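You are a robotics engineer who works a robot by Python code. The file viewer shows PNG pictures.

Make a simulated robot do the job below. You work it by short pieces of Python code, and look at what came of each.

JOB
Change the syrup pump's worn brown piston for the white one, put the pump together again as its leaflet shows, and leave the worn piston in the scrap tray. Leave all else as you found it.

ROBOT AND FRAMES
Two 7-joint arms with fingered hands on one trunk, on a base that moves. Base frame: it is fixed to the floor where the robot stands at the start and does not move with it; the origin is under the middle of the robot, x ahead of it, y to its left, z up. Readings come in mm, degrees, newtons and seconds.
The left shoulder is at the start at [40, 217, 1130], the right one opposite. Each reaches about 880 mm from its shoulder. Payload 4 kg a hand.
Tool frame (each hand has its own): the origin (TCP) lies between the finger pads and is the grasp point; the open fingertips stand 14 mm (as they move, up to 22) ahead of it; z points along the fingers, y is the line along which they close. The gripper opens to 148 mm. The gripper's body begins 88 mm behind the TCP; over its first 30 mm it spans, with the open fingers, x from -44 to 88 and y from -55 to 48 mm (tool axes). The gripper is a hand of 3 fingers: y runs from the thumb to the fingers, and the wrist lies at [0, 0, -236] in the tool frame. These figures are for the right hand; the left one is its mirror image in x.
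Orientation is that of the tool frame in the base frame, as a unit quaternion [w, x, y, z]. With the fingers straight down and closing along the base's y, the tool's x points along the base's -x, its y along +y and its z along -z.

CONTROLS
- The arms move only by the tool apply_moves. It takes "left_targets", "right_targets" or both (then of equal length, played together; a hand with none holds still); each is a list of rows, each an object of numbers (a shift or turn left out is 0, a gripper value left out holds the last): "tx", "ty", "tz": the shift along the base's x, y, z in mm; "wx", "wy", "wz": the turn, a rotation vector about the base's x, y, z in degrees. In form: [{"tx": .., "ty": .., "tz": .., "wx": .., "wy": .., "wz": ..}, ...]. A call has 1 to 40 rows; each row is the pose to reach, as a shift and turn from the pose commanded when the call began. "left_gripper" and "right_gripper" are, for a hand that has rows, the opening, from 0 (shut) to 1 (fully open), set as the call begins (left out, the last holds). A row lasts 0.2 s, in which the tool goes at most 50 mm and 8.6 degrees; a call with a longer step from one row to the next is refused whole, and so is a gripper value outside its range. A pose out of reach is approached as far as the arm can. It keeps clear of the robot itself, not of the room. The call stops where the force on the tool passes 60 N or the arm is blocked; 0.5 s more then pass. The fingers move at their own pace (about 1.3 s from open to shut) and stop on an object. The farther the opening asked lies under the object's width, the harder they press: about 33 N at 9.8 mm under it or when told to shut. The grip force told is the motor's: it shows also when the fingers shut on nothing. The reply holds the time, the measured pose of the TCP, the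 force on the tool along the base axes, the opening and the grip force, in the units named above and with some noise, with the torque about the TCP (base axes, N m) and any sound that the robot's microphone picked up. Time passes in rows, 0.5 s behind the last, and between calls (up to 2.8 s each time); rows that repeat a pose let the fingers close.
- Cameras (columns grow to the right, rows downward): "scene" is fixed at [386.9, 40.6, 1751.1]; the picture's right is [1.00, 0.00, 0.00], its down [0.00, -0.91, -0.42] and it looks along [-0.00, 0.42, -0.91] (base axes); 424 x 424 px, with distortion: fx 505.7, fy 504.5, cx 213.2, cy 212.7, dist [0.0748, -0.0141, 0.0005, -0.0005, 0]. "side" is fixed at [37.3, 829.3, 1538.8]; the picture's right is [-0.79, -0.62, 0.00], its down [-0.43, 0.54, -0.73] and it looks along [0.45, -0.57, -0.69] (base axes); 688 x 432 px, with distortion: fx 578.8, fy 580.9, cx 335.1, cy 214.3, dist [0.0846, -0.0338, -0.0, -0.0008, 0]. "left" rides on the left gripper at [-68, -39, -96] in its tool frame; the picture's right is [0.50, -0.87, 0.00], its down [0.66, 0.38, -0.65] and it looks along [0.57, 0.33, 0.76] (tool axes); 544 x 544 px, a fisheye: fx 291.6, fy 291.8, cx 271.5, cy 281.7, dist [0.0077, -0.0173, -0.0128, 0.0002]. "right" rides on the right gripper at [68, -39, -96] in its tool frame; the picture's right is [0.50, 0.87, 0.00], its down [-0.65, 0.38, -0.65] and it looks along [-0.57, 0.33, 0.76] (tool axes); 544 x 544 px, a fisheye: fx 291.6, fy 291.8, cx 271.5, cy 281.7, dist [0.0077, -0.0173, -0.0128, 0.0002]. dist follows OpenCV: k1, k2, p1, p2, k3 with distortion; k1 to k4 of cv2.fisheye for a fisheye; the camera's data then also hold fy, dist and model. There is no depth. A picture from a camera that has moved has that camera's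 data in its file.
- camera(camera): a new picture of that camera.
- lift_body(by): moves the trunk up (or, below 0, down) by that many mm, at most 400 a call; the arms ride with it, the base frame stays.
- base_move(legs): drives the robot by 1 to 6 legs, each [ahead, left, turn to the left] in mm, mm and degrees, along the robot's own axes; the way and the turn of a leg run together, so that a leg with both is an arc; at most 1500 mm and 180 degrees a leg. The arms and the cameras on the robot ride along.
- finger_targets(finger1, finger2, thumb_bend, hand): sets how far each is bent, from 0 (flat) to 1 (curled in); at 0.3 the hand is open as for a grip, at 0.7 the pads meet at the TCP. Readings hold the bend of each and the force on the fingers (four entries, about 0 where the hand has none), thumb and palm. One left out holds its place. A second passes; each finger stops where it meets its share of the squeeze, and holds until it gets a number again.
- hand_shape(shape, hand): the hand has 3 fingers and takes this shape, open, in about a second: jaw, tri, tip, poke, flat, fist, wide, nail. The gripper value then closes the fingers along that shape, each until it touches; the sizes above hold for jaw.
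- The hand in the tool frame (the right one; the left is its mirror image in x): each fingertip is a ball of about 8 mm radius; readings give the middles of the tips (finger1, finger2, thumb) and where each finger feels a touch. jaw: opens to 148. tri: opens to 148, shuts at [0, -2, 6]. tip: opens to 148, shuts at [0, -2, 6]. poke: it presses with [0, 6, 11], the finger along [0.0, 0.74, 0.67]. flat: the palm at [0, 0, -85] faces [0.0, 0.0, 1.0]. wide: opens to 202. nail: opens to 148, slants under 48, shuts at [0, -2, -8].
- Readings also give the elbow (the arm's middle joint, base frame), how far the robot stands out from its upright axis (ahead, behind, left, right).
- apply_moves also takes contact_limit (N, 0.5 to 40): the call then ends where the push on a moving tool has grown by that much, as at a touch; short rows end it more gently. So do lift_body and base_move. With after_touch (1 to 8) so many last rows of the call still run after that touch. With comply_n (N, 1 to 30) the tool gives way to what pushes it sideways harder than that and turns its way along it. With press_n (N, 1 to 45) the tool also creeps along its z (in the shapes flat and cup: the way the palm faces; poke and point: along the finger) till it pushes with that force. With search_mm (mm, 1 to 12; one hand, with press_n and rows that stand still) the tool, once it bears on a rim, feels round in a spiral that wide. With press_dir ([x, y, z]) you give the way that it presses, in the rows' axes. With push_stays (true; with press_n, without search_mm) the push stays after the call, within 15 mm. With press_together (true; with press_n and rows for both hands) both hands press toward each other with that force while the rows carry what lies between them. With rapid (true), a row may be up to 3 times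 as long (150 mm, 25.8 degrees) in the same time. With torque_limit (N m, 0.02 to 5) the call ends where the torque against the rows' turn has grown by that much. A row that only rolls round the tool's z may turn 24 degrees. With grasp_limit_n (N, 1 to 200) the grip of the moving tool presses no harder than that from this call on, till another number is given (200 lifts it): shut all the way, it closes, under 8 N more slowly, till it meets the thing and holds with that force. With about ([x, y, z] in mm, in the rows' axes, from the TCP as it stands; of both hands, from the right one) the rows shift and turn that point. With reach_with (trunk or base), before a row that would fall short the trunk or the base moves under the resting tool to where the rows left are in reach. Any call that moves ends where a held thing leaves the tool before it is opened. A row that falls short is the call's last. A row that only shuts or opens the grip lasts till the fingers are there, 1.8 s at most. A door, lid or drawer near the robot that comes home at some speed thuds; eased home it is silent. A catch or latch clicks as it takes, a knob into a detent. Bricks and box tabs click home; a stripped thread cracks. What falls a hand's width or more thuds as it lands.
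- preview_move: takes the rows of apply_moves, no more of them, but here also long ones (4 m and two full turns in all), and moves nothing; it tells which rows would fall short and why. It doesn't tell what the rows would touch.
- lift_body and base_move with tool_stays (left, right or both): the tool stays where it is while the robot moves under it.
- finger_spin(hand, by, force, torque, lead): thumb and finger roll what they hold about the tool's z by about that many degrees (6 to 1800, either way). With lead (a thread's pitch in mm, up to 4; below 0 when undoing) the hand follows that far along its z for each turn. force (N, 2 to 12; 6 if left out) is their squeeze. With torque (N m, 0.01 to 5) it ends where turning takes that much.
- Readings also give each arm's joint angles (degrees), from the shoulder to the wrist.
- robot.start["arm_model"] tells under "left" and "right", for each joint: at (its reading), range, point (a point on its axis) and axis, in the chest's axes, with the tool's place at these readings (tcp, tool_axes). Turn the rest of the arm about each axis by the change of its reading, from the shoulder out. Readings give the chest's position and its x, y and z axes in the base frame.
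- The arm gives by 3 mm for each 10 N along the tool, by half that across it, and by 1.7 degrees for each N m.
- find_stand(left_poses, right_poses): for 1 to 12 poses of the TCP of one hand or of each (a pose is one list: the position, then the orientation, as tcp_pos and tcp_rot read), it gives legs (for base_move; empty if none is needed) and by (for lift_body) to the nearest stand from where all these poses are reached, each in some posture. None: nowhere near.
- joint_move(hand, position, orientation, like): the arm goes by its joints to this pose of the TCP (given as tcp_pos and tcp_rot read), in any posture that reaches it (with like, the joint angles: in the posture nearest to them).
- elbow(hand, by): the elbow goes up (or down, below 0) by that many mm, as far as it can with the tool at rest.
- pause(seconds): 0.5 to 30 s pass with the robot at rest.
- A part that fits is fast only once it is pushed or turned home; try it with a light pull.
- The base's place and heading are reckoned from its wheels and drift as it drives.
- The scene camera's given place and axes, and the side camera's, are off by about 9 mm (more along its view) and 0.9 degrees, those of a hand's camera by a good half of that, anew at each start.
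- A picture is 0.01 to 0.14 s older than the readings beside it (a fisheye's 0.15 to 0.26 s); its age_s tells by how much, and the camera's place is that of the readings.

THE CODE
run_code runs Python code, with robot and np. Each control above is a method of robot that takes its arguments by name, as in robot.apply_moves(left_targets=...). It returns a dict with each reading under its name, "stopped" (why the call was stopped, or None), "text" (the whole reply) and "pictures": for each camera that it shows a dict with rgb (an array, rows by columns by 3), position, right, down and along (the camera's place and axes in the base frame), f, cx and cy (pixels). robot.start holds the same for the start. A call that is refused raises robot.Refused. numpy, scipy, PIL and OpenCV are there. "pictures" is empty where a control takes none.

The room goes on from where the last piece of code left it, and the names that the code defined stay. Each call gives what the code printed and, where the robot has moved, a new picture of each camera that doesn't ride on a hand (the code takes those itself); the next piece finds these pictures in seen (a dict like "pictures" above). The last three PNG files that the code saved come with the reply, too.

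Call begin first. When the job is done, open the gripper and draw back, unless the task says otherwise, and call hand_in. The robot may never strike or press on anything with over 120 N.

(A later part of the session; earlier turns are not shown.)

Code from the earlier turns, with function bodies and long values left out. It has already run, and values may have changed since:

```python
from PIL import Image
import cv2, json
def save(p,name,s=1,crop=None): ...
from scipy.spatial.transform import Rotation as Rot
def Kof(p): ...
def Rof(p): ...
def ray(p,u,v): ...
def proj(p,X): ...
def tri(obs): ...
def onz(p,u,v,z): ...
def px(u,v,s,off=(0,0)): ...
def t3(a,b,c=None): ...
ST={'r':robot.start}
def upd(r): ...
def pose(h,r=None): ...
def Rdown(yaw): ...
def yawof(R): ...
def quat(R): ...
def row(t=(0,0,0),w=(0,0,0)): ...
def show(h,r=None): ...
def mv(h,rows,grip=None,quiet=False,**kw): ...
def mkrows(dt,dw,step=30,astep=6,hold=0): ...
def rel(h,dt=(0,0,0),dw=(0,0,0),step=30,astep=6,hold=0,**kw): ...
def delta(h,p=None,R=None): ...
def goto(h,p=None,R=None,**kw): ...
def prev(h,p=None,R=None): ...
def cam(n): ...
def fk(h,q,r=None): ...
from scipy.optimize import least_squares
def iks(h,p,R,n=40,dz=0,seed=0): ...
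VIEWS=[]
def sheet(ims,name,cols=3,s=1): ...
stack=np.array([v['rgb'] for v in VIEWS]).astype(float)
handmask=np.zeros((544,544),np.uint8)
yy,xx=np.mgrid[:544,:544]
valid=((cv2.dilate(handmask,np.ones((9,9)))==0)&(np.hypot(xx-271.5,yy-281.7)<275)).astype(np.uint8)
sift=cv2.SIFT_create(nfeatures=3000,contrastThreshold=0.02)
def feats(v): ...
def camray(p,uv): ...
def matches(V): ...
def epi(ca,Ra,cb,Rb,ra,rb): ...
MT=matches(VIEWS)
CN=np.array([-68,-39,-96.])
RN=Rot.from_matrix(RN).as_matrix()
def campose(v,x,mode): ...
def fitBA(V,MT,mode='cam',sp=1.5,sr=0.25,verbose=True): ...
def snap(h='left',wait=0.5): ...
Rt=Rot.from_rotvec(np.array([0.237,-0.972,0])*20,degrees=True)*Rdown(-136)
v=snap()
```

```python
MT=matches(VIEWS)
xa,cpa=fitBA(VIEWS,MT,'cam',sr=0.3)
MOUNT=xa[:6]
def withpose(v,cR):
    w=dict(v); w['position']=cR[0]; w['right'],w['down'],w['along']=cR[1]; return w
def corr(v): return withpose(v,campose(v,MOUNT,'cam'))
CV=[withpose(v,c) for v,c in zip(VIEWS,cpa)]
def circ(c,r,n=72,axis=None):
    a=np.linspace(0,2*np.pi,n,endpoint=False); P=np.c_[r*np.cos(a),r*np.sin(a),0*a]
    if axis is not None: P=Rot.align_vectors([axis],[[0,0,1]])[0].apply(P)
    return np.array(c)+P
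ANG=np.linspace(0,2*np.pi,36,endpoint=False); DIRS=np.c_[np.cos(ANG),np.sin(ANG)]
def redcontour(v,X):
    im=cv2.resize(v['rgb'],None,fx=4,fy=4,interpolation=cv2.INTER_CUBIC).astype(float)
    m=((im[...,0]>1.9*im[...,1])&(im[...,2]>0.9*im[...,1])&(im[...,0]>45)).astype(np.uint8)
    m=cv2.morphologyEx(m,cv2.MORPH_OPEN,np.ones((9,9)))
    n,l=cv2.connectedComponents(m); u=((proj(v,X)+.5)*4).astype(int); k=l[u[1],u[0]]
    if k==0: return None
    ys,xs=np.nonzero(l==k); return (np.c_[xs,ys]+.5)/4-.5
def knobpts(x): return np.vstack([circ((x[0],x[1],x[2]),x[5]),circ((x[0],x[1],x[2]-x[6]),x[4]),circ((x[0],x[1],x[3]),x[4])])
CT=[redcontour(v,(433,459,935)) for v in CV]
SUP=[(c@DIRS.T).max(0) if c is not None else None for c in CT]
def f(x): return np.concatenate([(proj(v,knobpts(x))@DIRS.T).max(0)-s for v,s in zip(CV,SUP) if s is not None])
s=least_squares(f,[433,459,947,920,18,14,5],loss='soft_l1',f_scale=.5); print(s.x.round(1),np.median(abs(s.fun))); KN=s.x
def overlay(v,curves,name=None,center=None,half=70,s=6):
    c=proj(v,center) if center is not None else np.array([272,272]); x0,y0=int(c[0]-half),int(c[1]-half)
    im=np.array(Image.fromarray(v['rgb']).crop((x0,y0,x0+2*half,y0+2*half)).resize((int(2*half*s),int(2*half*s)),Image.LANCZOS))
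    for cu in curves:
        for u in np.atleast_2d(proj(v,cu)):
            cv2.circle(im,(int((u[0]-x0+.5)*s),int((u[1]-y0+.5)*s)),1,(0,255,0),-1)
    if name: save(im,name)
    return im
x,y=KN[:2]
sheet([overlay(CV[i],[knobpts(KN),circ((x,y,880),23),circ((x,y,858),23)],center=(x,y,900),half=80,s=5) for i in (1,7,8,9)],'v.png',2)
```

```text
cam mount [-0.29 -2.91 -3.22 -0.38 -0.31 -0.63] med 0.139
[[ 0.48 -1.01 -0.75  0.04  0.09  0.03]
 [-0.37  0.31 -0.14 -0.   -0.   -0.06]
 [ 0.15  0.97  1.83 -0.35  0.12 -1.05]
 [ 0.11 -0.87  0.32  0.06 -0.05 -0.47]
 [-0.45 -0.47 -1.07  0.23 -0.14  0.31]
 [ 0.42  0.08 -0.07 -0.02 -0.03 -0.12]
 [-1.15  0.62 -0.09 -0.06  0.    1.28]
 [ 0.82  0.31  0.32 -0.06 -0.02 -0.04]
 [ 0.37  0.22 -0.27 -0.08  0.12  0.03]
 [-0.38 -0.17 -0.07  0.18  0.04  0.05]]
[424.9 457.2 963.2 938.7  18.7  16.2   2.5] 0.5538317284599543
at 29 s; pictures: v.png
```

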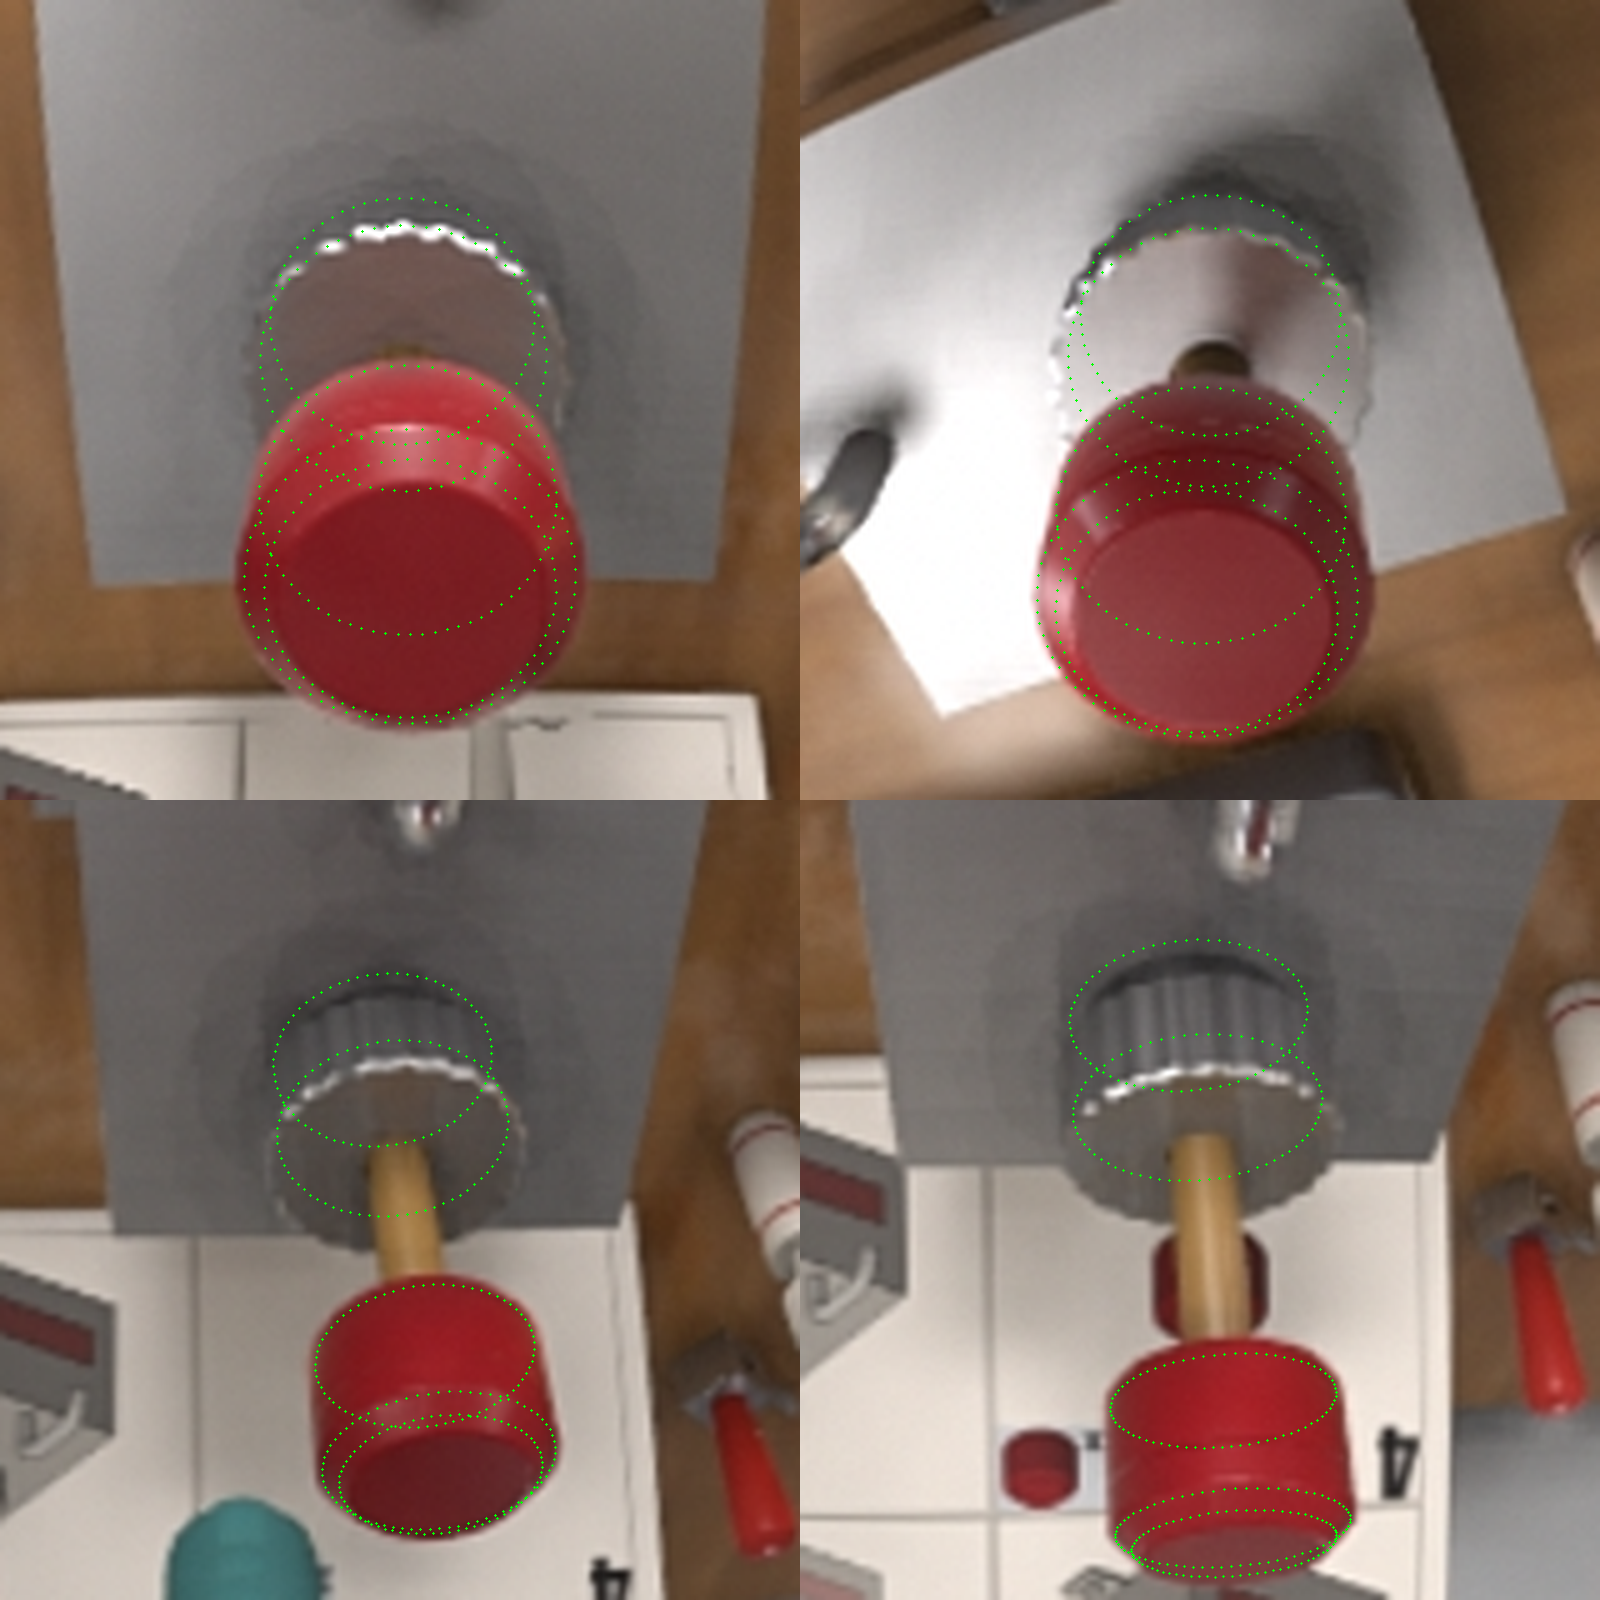

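```python
def T2(a,b): return tri([(CV[9],*px(*a,2.5)),(CV[8],*px(*b,2.5))])
def T3(a,b,c): return tri([(CV[9],*px(*a,2.5)),(CV[8],*px(*b,2.5)),(CV[0],*px(*c,2.5))])
print('top corners',T3((581,404),(597,492),(561,256)),T3((967,412),(924,493),(839,256)),T3((613,650),(620,762),(579,524)),T3((884,646),(873,759),(818,523)))
print('bottom corner',T2((602,262),(614,410)),T2((897,270),(863,412)))
print('spout top',T3((790,497),(774,555),(704,285)))
print('brown handle top',T3((1280,325),(1193,386),(1078,187)))
print('bottle1 top',T3((473,638),(482,757),(456,540)))
print('leaflet corner',tri([(CV[8],*px(880,747,2.5)),(CV[0],*px(839,573,2.5))]))
goto('left',(350,420,1020),Rdown(-136))
r=goto('left',(425,457,1010),Rdown(-136),grip=0.42,hold=4)
print(r['left_fingertips'],r['left_bend'])
v=snap(); save(v,'left.png',2)
save(cam('side'),'side.png',6,(190,130,400,350))
```

```text
top corners (array([358.9, 379. , 856.2]), [0.3, 0.4, 0.2]) (array([328.9, 495.1, 856.6]), [0.4, 0.7, 0.3]) (array([488.7, 411.6, 856.7]), [0.7, 0.7, 0.1]) (array([459.5, 529. , 856.5]), [1.0, 0.8, 0.4])
bottom corner (array([358.4, 378.7, 757.5]), [0.1, 0.1]) (array([328.2, 494.4, 759.8]), [0.3, 0.3])
spout top (array([355. , 440.3, 886.3]), [0.7, 1.2, 0.5])
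brown handle top (array([244.4, 600.1, 842.4]), [0.3, 0.3, 0.5])
bottle1 top (array([522.1, 345.4, 836.5]), [0.5, 0.6, 0.2])
leaflet corner (array([529.8, 585.9, 764.8]), [0.4, 0.4])
left t 30.3 pos [ 350.6  416.6 1018.9] yaw -136.2 z [-0.006 -0.002 -1.   ] F [-0.7, 0.7, -0.2] M [0.01, 0.0, -0.01] gap 148.0 gf 0.1 stop: None
left t 32.3 pos [ 424.7  457.9 1012.7] yaw -135.8 z [ 0.005 -0.002 -1.   ] F [-0.6, -0.8, 0.7] M [0.0, -0.04, 0.01] gap 58.9 gf 0.0 stop: None
[[-29.7, 17.4, 6.0], [29.6, 18.2, 6.3], [0.9, -39.7, 6.3]] [0.55, 0.55, 0.53]
at 33 s; pictures: scene, side, left.png, side.png
```

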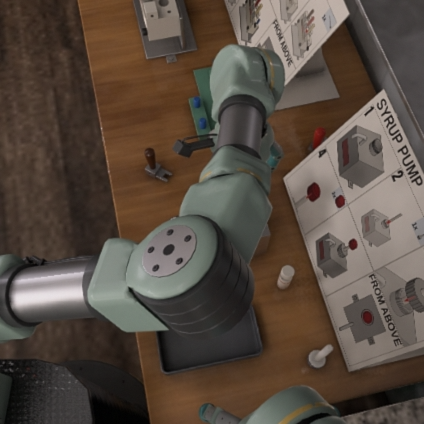

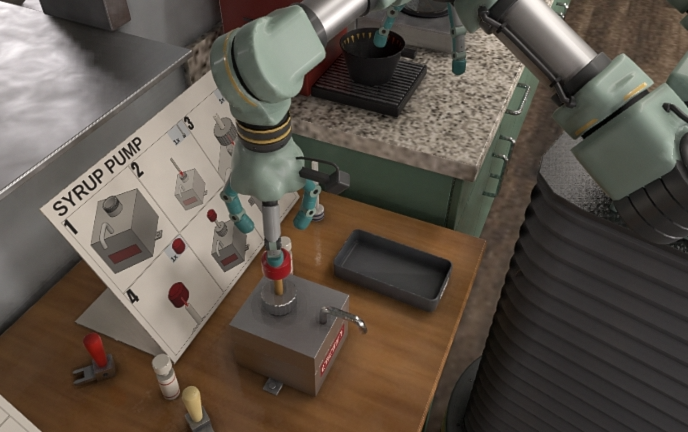

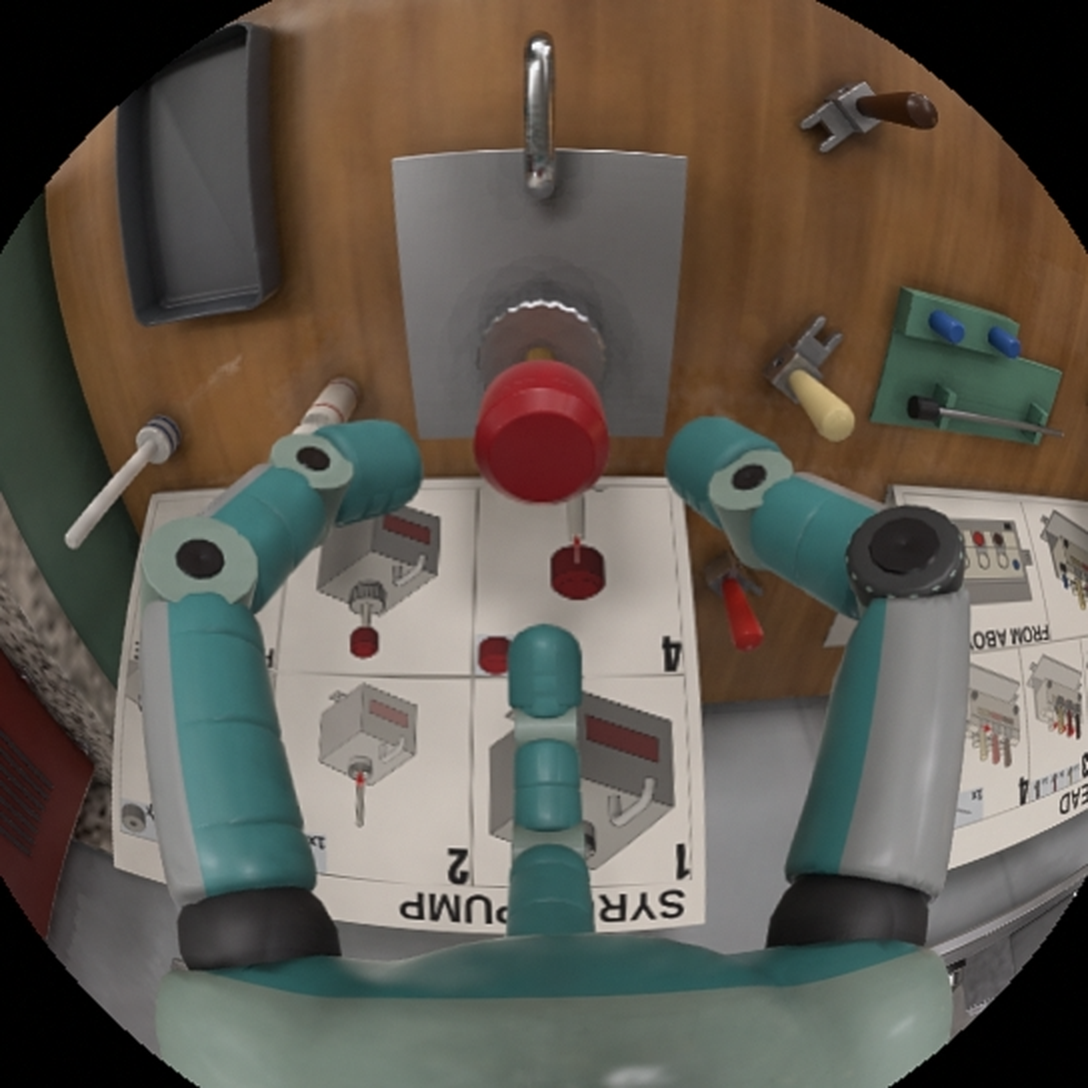

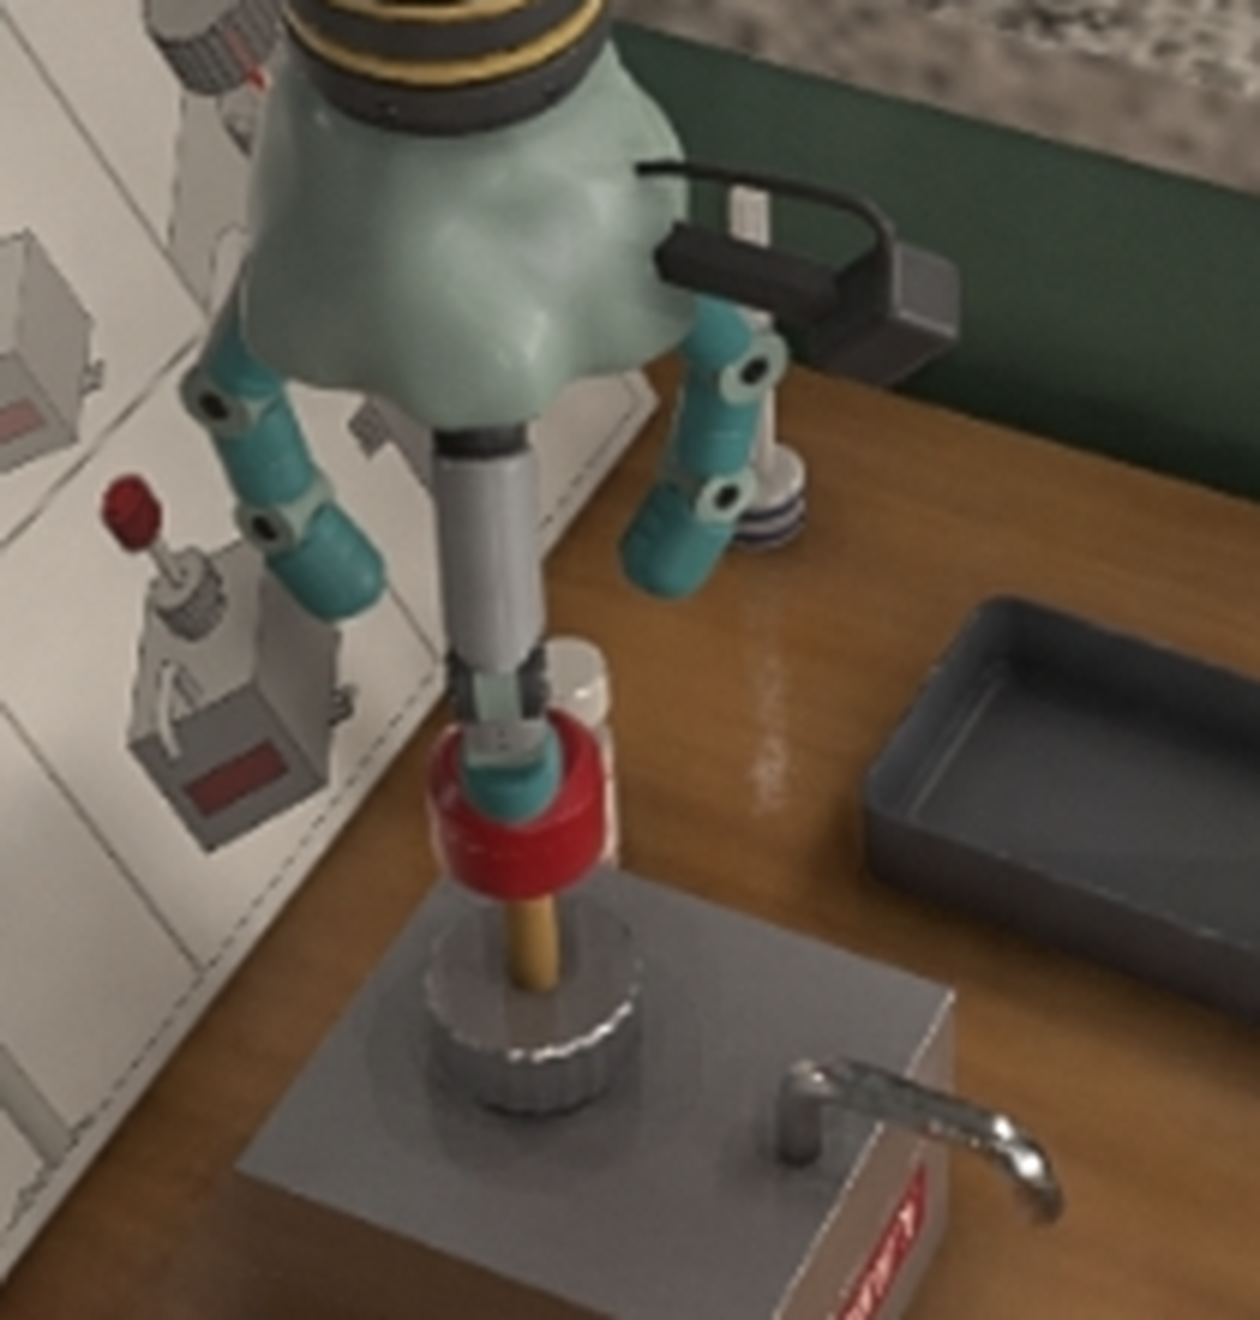

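```python
def still(t=0.5): return upd(robot.pause(seconds=t))
def fine(h,p,R,tol=0.6,n=3,**kw):
    for i in range(n):
        still(); dt,dw=delta(h,p,R)
        if np.linalg.norm(dt)<tol and np.linalg.norm(dw)<0.35: break
        r=rel(h,dt,dw,hold=1,quiet=True,**kw)
        if r['stopped']: show(h,r); return r
    r=still(); show(h); return r
def tipc(r=None,h='left'):
    r=r or ST['r']; T=np.array(r[h+'_fingertips']); A=np.c_[2*T[:,:2],np.ones(3)]; s=np.linalg.solve(A,(T[:,:2]**2).sum(1))
    c=np.r_[s[:2],T[:,2].mean()]; p,R=pose(h,r)
    return c.round(1),round(float(np.sqrt(s[2]+s[0]**2+s[1]**2)),1),(p+R.apply(c)).round(1)
AX=np.array([425.,457.2])
def tcp_for(xy,z,yaw,off=(0,-3,0)): return np.r_[xy,z]-Rdown(yaw).apply(off)
fine('left',tcp_for(AX,985,-136),Rdown(-136))
print(tipc())
r=goto('left',tcp_for(AX,954,-136),step=8,contact_limit=5)
fine('left',tcp_for(AX,954,-136),Rdown(-136)); print(tipc(),ST['r']['left_finger forces'])
v=snap(); w=corr(v)
overlay(w,[knobpts(KN),[pose('left')[0]+pose('left')[1].apply(t) for t in ST['r']['left_fingertips']]],'left.png',center=(425,457,950),half=130,s=4)
save(cam('side'),'side.png',6,(190,170,400,350))
```

```text
left t 36.6 pos [426.8 454.4 984.1] yaw -136.3 z [ 0.002  0.005 -1.   ] F [0.2, 0.2, 0.0] M [-0.01, -0.03, 0.0] gap 61.9 gf 0.0 stop: None
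(array([-1. , -0.6,  5.7]), 39.1, array([425.7, 454.2, 978.4]))
left t 38.4 pos [427.6 454.8 956. ] yaw -136.3 z [ 0.002  0.005 -1.   ] F [0.3, -0.8, 0.0] M [0.01, 0.01, 0.03] gap 61.9 gf 0.1 stop: None
left t 42.4 pos [426.5 454.5 952.6] yaw -135.8 z [ 0.001  0.003 -1.   ] F [-0.1, 0.2, -0.1] M [0.01, 0.0, 0.04] gap 61.9 gf 0.0 stop: None
(array([-1. , -0.6,  5.7]), 39.1, array([425.4, 454.3, 946.9])) [0.0, 0.0, 0.0, 0.0, 0.0, 0.0]
at 43 s; pictures: scene, side, left.png, side.png
```

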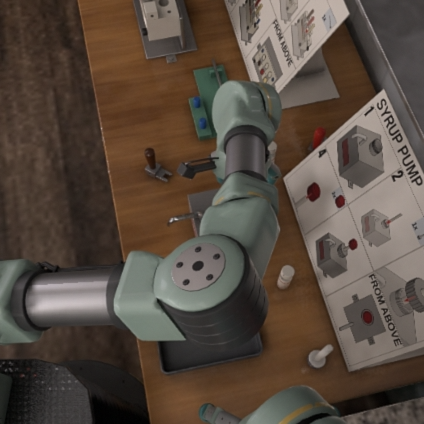

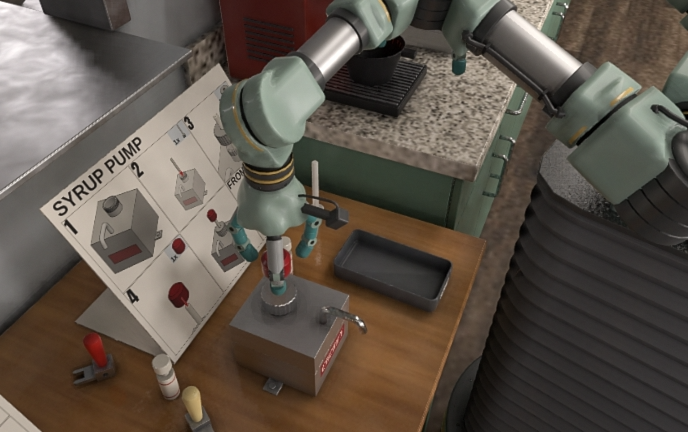

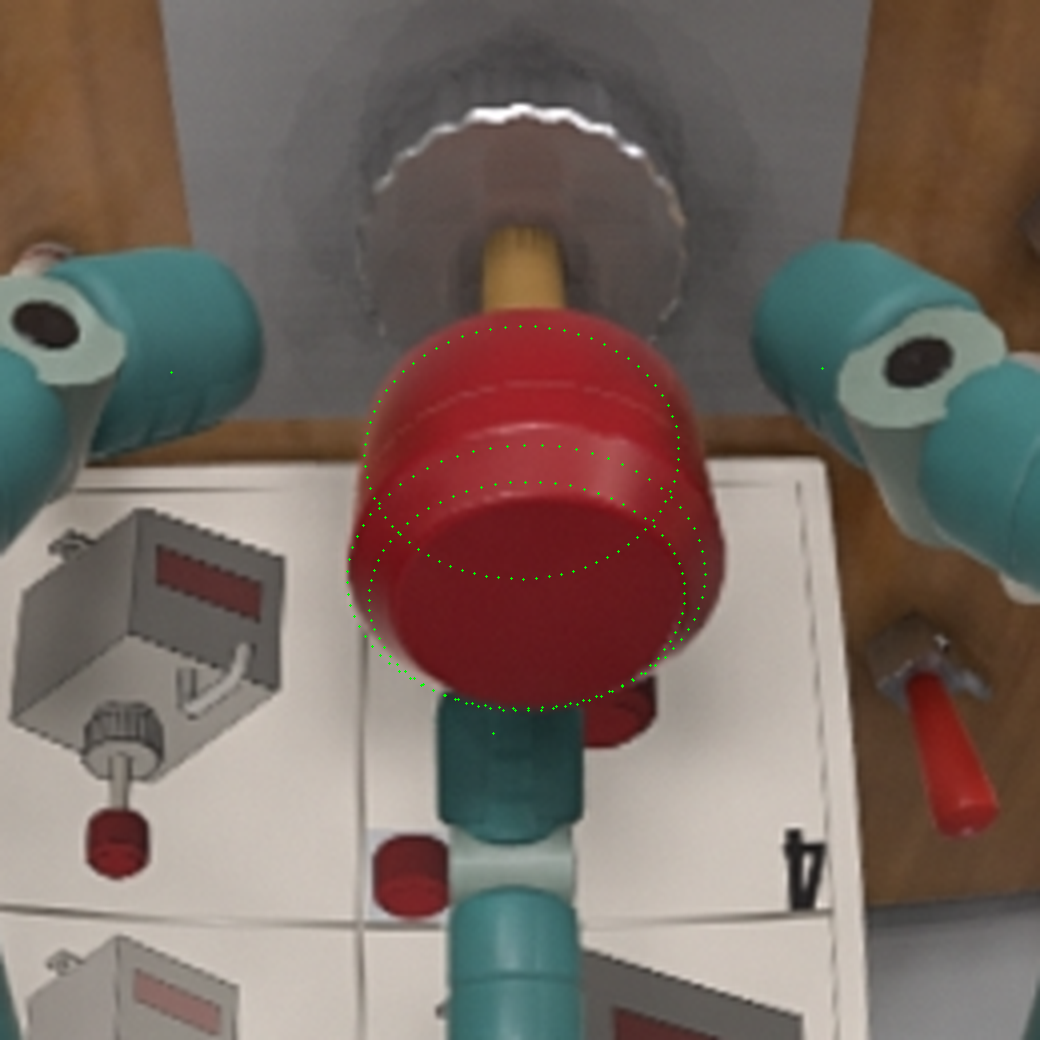

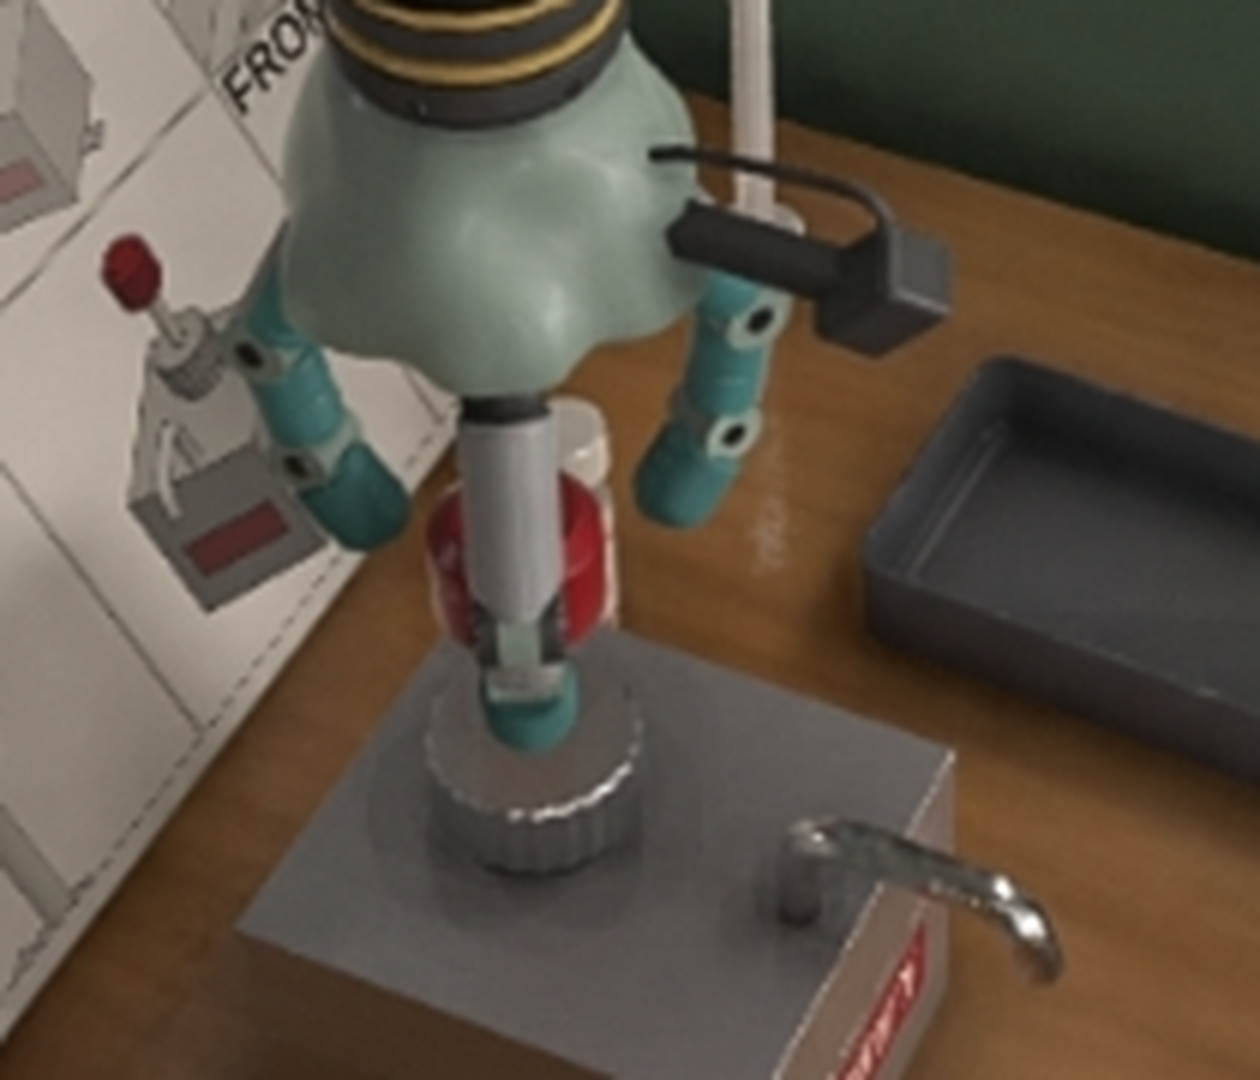

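```python
rel('left',(-0.5,2.5,1.5),hold=1)
r=mv('left',[row()]*2,grip=0.33)
r=mv('left',[row()],grip=0.0,grasp_limit_n=10)
r=still(1); show('left'); print(r['left_mean force'],r['left_finger forces'],r['left_fingertips'],tipc())
print(r['text'][:900])
v=snap(); save(v,'left.png',3,(122,122,422,422))
```

```text
left t 43.6 pos [425.8 456.6 953.8] yaw -135.8 z [ 0.001  0.003 -1.   ] F [-0.2, 0.2, 0.1] M [0.02, 0.03, -0.01] gap 61.9 gf 0.0 stop: None
left t 44.8 pos [425.8 457.  954.3] yaw -135.8 z [ 0.001  0.003 -1.   ] F [-0.3, 0.0, 0.8] M [0.02, 0.01, -0.02] gap 49.0 gf 0.0 stop: None
left t 46.1 pos [425.8 457.  954.1] yaw -135.8 z [ 0.001  0.003 -1.   ] F [0.3, -0.4, -0.1] M [0.01, -0.05, -0.02] gap 35.8 gf 9.4 stop: None
left t 47.1 pos [425.8 457.  954.2] yaw -135.8 z [ 0.001  0.003 -1.   ] F [0.8, -0.5, 0.1] M [-0.02, 0.01, 0.04] gap 36.0 gf 10.1 stop: None
[0.14, -0.11, 0.07] [8.3, 7.7, 0.1, 0.1, 8.0, 0.0] [[-21.6, 12.8, 6.2], [22.2, 12.3, 5.2], [0.3, -25.4, 5.8]] (array([ 0.2, -0.1,  5.7]), 25.3, array([425.8, 457.2, 948.5]))
time: 47.1
left_tcp_pos: [425.8, 457.0, 954.2]
left_tcp_rot: [-0.001, 0.926, 0.376, 0.001]
left_force: [0.8, -0.5, 0.1]
left_mean force: [0.14, -0.11, 0.07]
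left_moment: [-0.02, 0.01, 0.04]
left_finger_gap: 36.0
left_finger_force: 10.1
left_shape: jaw
left_bend: [0.61, 0.61, 0.6]
left_finger forces: [8.3, 7.7, 0.1, 0.1, 8.0, 0.0]
left_fingertips: [[-21.6, 12.8, 6.2], [22.2, 12.3, 5.2], [0.3, -25.4, 5.8]]
left_touch: [[-17.6, 9.2, 6.3], [16.6, 10.4, 4.5], [0.9, -19.6, 5.6]]
left_joint angles: [112.9, -9.0, 106.6, 102.9, 44.9, 87.1, 21.1]
left_elbow: [379.4, 188.9, 1265.2]
right_tcp_pos: [450.9, 42.3, 1102.5]
right_tcp_rot: [-0.002, 0.001, 1.0, 0.001]
right_force: [-0.1, 0.5, 0.2]
right_mean force: [0.05, -0.19, -0.08]
right_moment: [0.01, 0.0, -0.03]
right_finger_gap: 148.0
right_finger_force: 0.0
right_shape: jaw
right_bend: [0.3, 0.3, 0.3]
right_finger forces: [0.0, 0.1, 0.0, 0.1, 0.0,
at 48 s; pictures: scene, side, left.png
```

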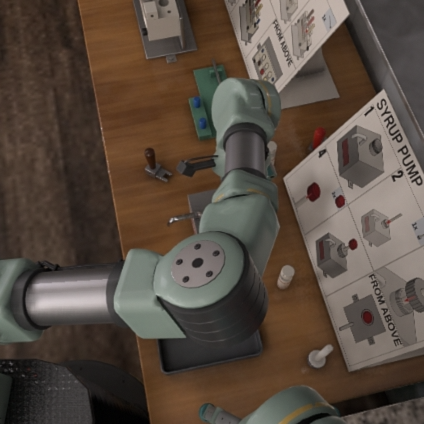

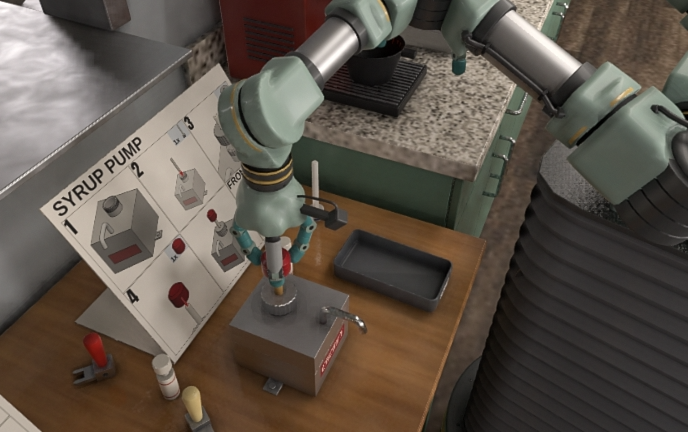

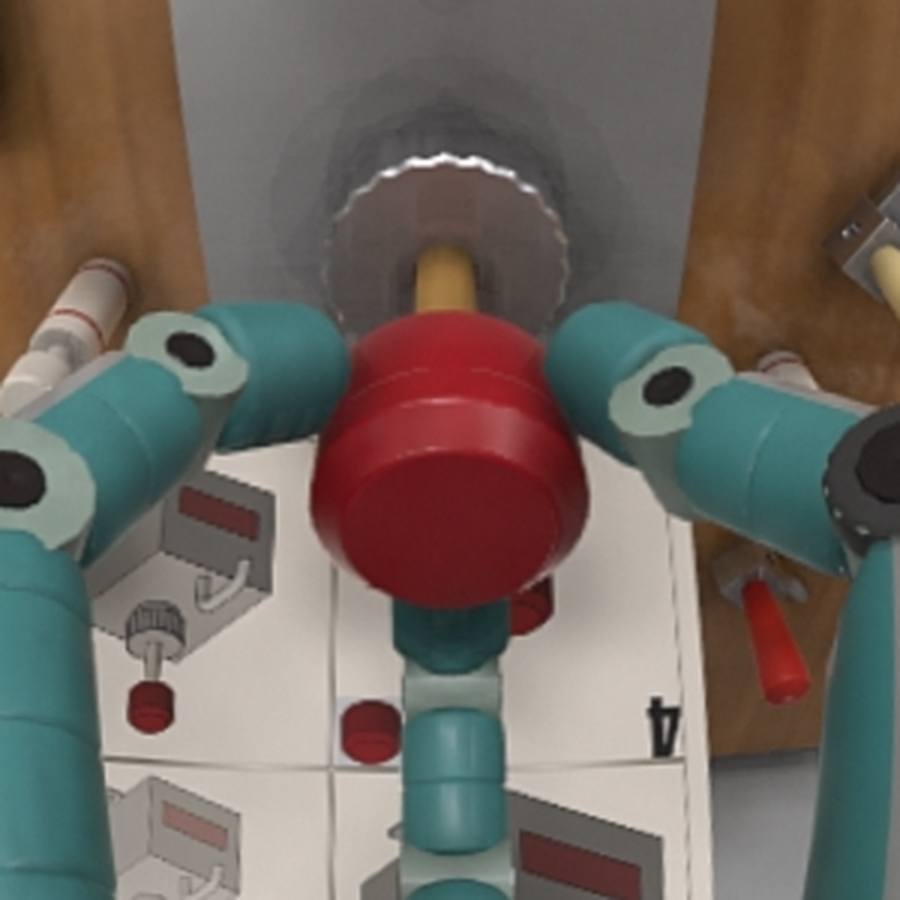

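```python
REF_KNOB=v; AX=np.array([425.8,457.2])
def log(r,h='left'):
    p,R=pose(h,r); extra=[l for l in r['text'].split('\n') if not l.startswith(('left_','right_','time','trunk','robot x','stands','chest'))]
    print(p,'yaw %.1f'%yawof(R),'F',r.get(h+'_mean force',r[h+'_force']),'M',r[h+'_moment'],'gap',r[h+'_finger_gap'],'gf',r[h+'_finger_force'],r['stopped'] or '',extra or '')
r=mv('left',[row()]*3,grip=0.0,grasp_limit_n=30,quiet=True); log(r); print(r['left_finger forces'],r['left_touch'])
for i in range(6):
    r=mv('left',[row((0,0,1.5)),row((0,0,3)),row((0,0,3))],quiet=True,contact_limit=15); log(r)
    if r['stopped'] or r['left_force'][2]<-15: break
print(r.get('left_touch'))
v=snap(); save(v,'left.png',3,(122,122,422,422))
```

```text
[425.8 457.  954.2] yaw -135.8 F [-0.04, 0.05, 0.04] M [-0.02, 0.01, 0.0] gap 37.2 gf 30.3  ["left joints allow a turn about the tool's z of: [240.0, -200.0]"]
[26.5, 25.9, 0.0, 0.0, 27.1, 0.1] [[-17.4, 10.1, 4.8], [16.9, 12.4, 4.7], [1.5, -17.7, 3.7]]
[426.6 457.4 957.6] yaw -135.8 F [-0.1, 0.5, -0.8] M [0.02, -0.01, -0.01] gap 37.2 gf 30.4  ["left joints allow a turn about the tool's z of: [240.0, -200.0]"]
[426.  456.8 961.4] yaw -135.8 F [-0.8, 0.7, 0.8] M [-0.01, -0.01, 0.0] gap 37.2 gf 29.8  ["left joints allow a turn about the tool's z of: [240.0, -200.0]"]
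[427.6 456.4 963.4] yaw -135.8 F [-0.4, -0.5, -1.0] M [0.01, -0.05, 0.01] gap 37.2 gf 30.2  ["left joints allow a turn about the tool's z of: [240.0, -200.0]"]
[427.2 456.6 966.1] yaw -135.8 F [0.0, 1.0, -0.2] M [-0.02, -0.02, 0.0] gap 37.2 gf 30.2  ["left joints allow a turn about the tool's z of: [240.0, -200.0]"]
[425.3 455.2 969.9] yaw -135.7 F [0.5, 0.1, -0.4] M [0.02, 0.0, -0.01] gap 37.2 gf 30.0  ["left joints allow a turn about the tool's z of: [240.0, -200.0]"]
[424.7 455.6 973.7] yaw -135.7 F [0.0, 0.0, -0.2] M [0.01, 0.04, -0.04] gap 37.2 gf 30.0  ["left joints allow a turn about the tool's z of: [240.0, -200.0]"]
[[-17.0, 9.9, 5.3], [17.1, 12.2, 5.0], [1.1, -18.2, 4.3]]
at 54 s; pictures: scene, side, left.png
```

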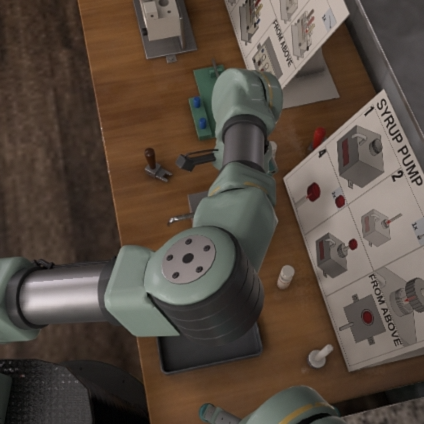

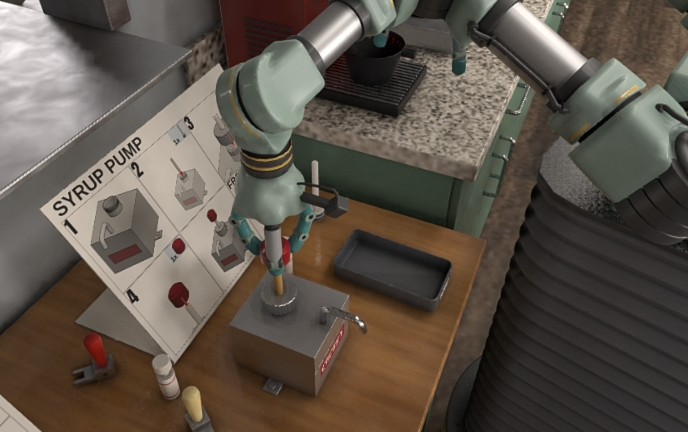

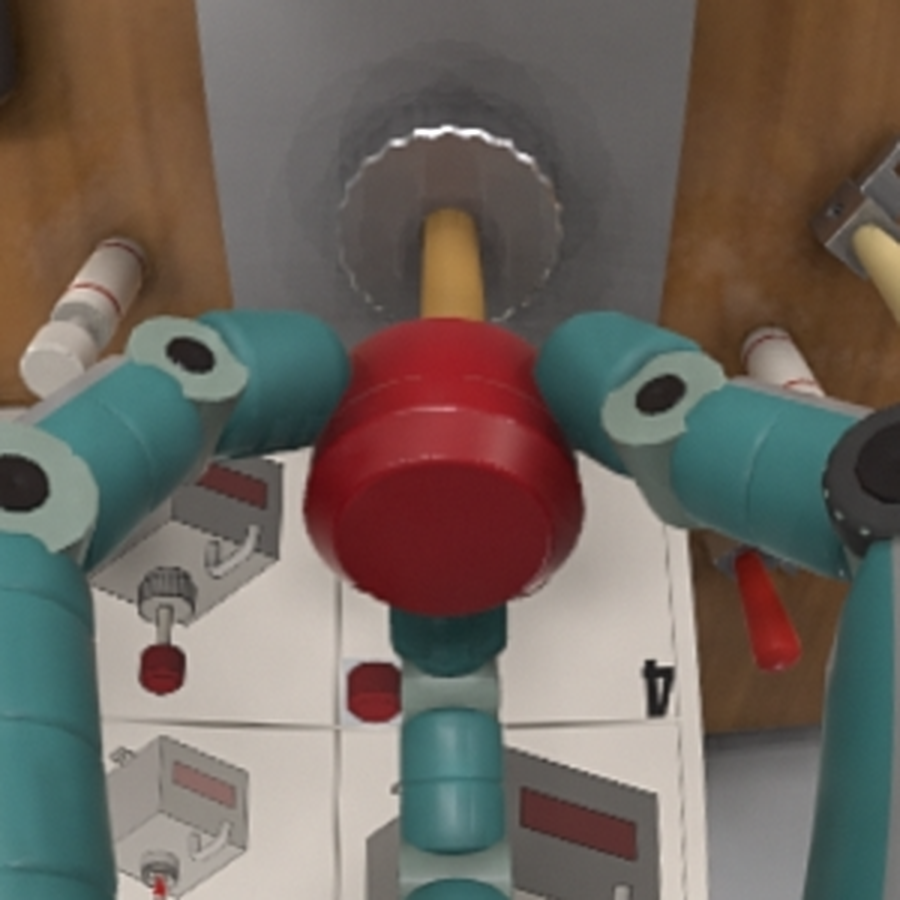

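```python
def log(r,h='left'):
    p,R=pose(h,r); extra=[l for l in r['text'].split('\n') if not l.startswith(('left_','right_','time','trunk','robot x','stands','chest','left joints','right joints'))]
    print(p,'yaw %.1f'%yawof(R),'F',r.get(h+'_mean force',r[h+'_force']),'M',r[h+'_moment'],'gap',r[h+'_finger_gap'],'gf',r[h+'_finger_force'],r['stopped'] or '',extra or '')
r=goto('left',(425.8,457.0,995),step=3,hold=2,contact_limit=10,quiet=True); log(r)
v=snap(); log(ST['r']); save(v,'left.png',3,(122,122,422,422))
save(cam('side'),'side.png',6,(190,170,400,350))
```

```text
[427.4 457.1 995.1] yaw -135.7 F [0.19, 0.12, -0.71] M [-0.02, -0.03, 0.01] gap 37.2 gf 29.8  
[427.4 456.9 995. ] yaw -135.7 F [0.21, -0.24, -0.21] M [0.02, 0.02, 0.0] gap 37.2 gf 29.9
at 57 s; pictures: scene, side, left.png, side.png
```

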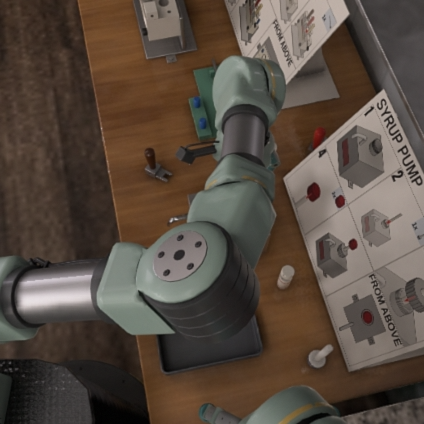

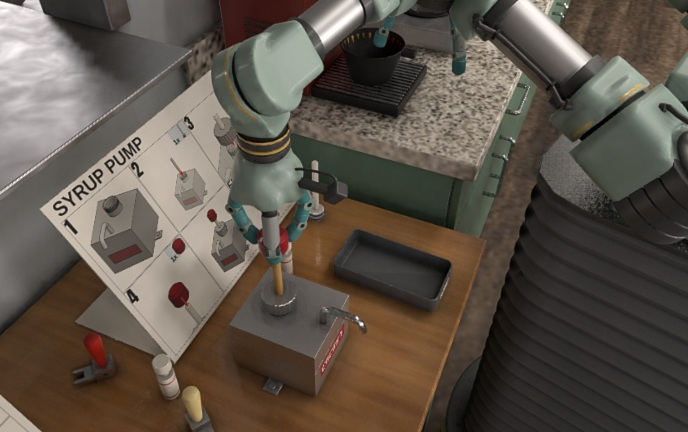

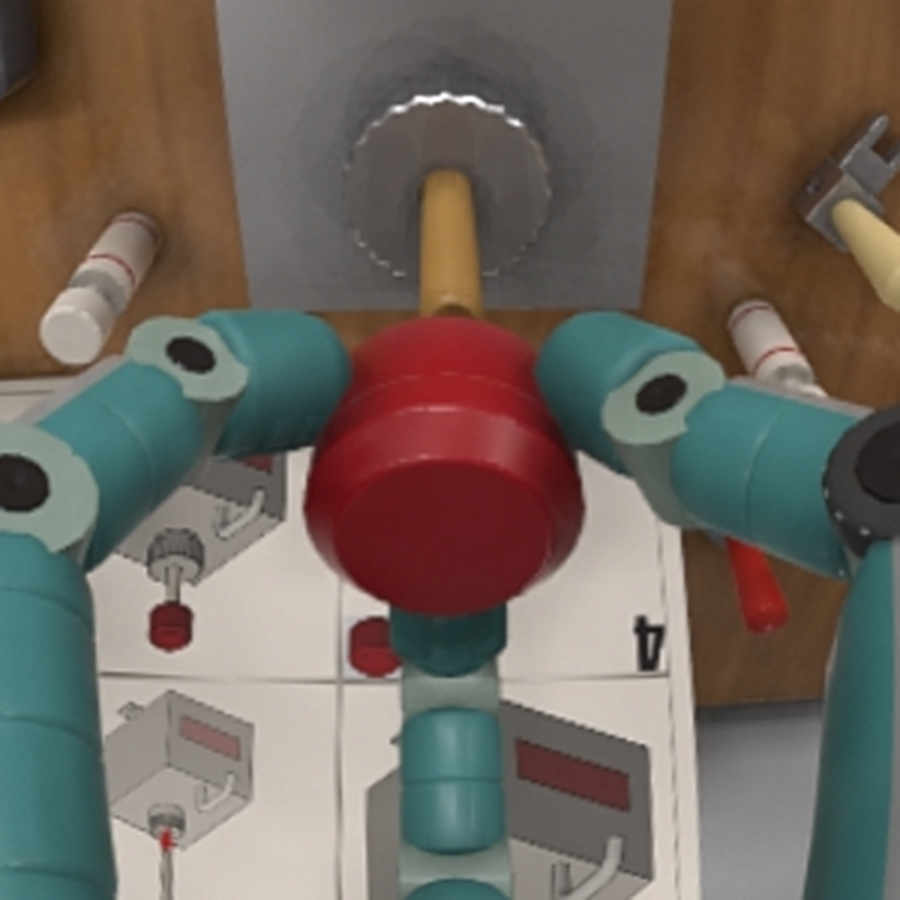

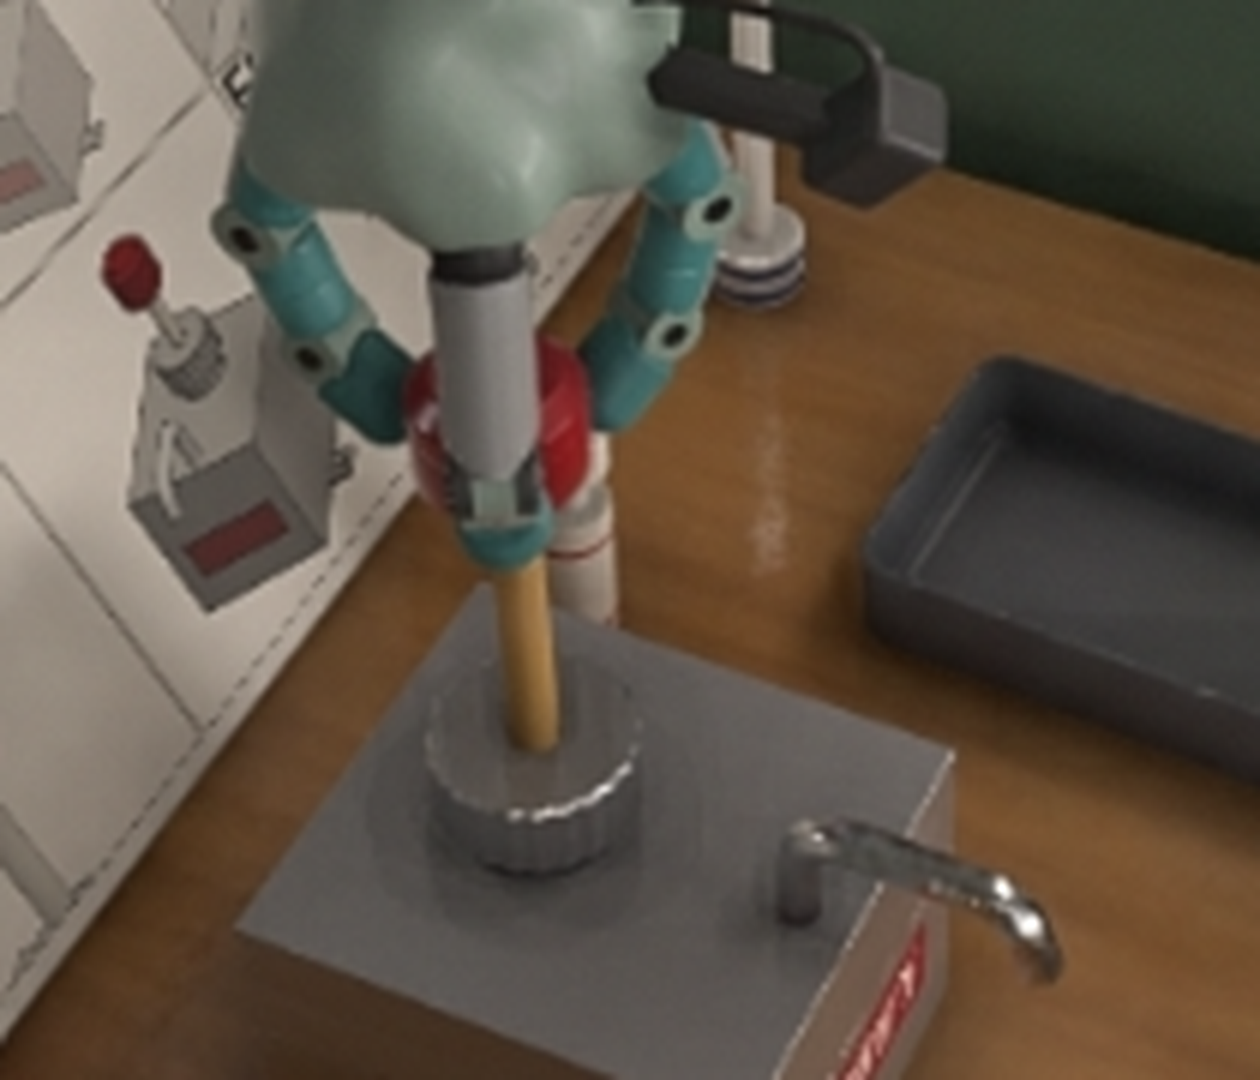

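```python
r=goto('left',(425.8,457.0,1020),step=8,quiet=True); log(r)
TH=np.radians(14.1); EN=np.array([np.cos(TH),np.sin(TH),0]); EA=np.array([-np.sin(TH),np.cos(TH),0])
def NA(n,a,z=0): return n*EN+a*EA+np.array([0,0,z])
def toNA(X): X=np.array(X,float); return round(X[:2]@EN[:2],1),round(X[:2]@EA[:2],1)
def ortho(v,z,n0=270,n1=720,a0=-50,a1=750,s=2):
    nn,aa=np.meshgrid(np.arange(n1,n0,-1/s),np.arange(a1,a0,-1/s),indexing='ij')
    X=nn.reshape(-1,1)*EN+aa.reshape(-1,1)*EA+[0,0,z]; uv=proj(v,X).reshape(*nn.shape,2).astype(np.float32)
    im=cv2.remap(np.ascontiguousarray(v['rgb']),uv[...,0],uv[...,1],cv2.INTER_CUBIC)
    for n in range(int(np.ceil(n0/50)*50),n1,50):
        y=int((n1-n)*s); cv2.line(im,(0,y),(im.shape[1],y),(255,255,0),1); cv2.putText(im,str(n),(2,y-2),0,.5,(0,255,255),1)
    for a in range(int(np.ceil(a0/50)*50),a1,50):
        x=int((a1-a)*s); cv2.line(im,(x,0),(x,im.shape[0]),(255,255,0),1); cv2.putText(im,str(a),(x+2,14),0,.5,(0,255,255),1)
    return im
sheet([ortho(CV[0],758),ortho(CV[8],758)],'v.png',1)
print(toNA(AX))
```

```text
[ 425.1  456.2 1019.4] yaw -135.7 F [0.3, 1.1, -1.1] M [0.01, 0.01, 0.01] gap 37.2 gf 30.0  
(np.float64(524.4), np.float64(339.7))
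at 58 s; pictures: scene, side, v.png
```

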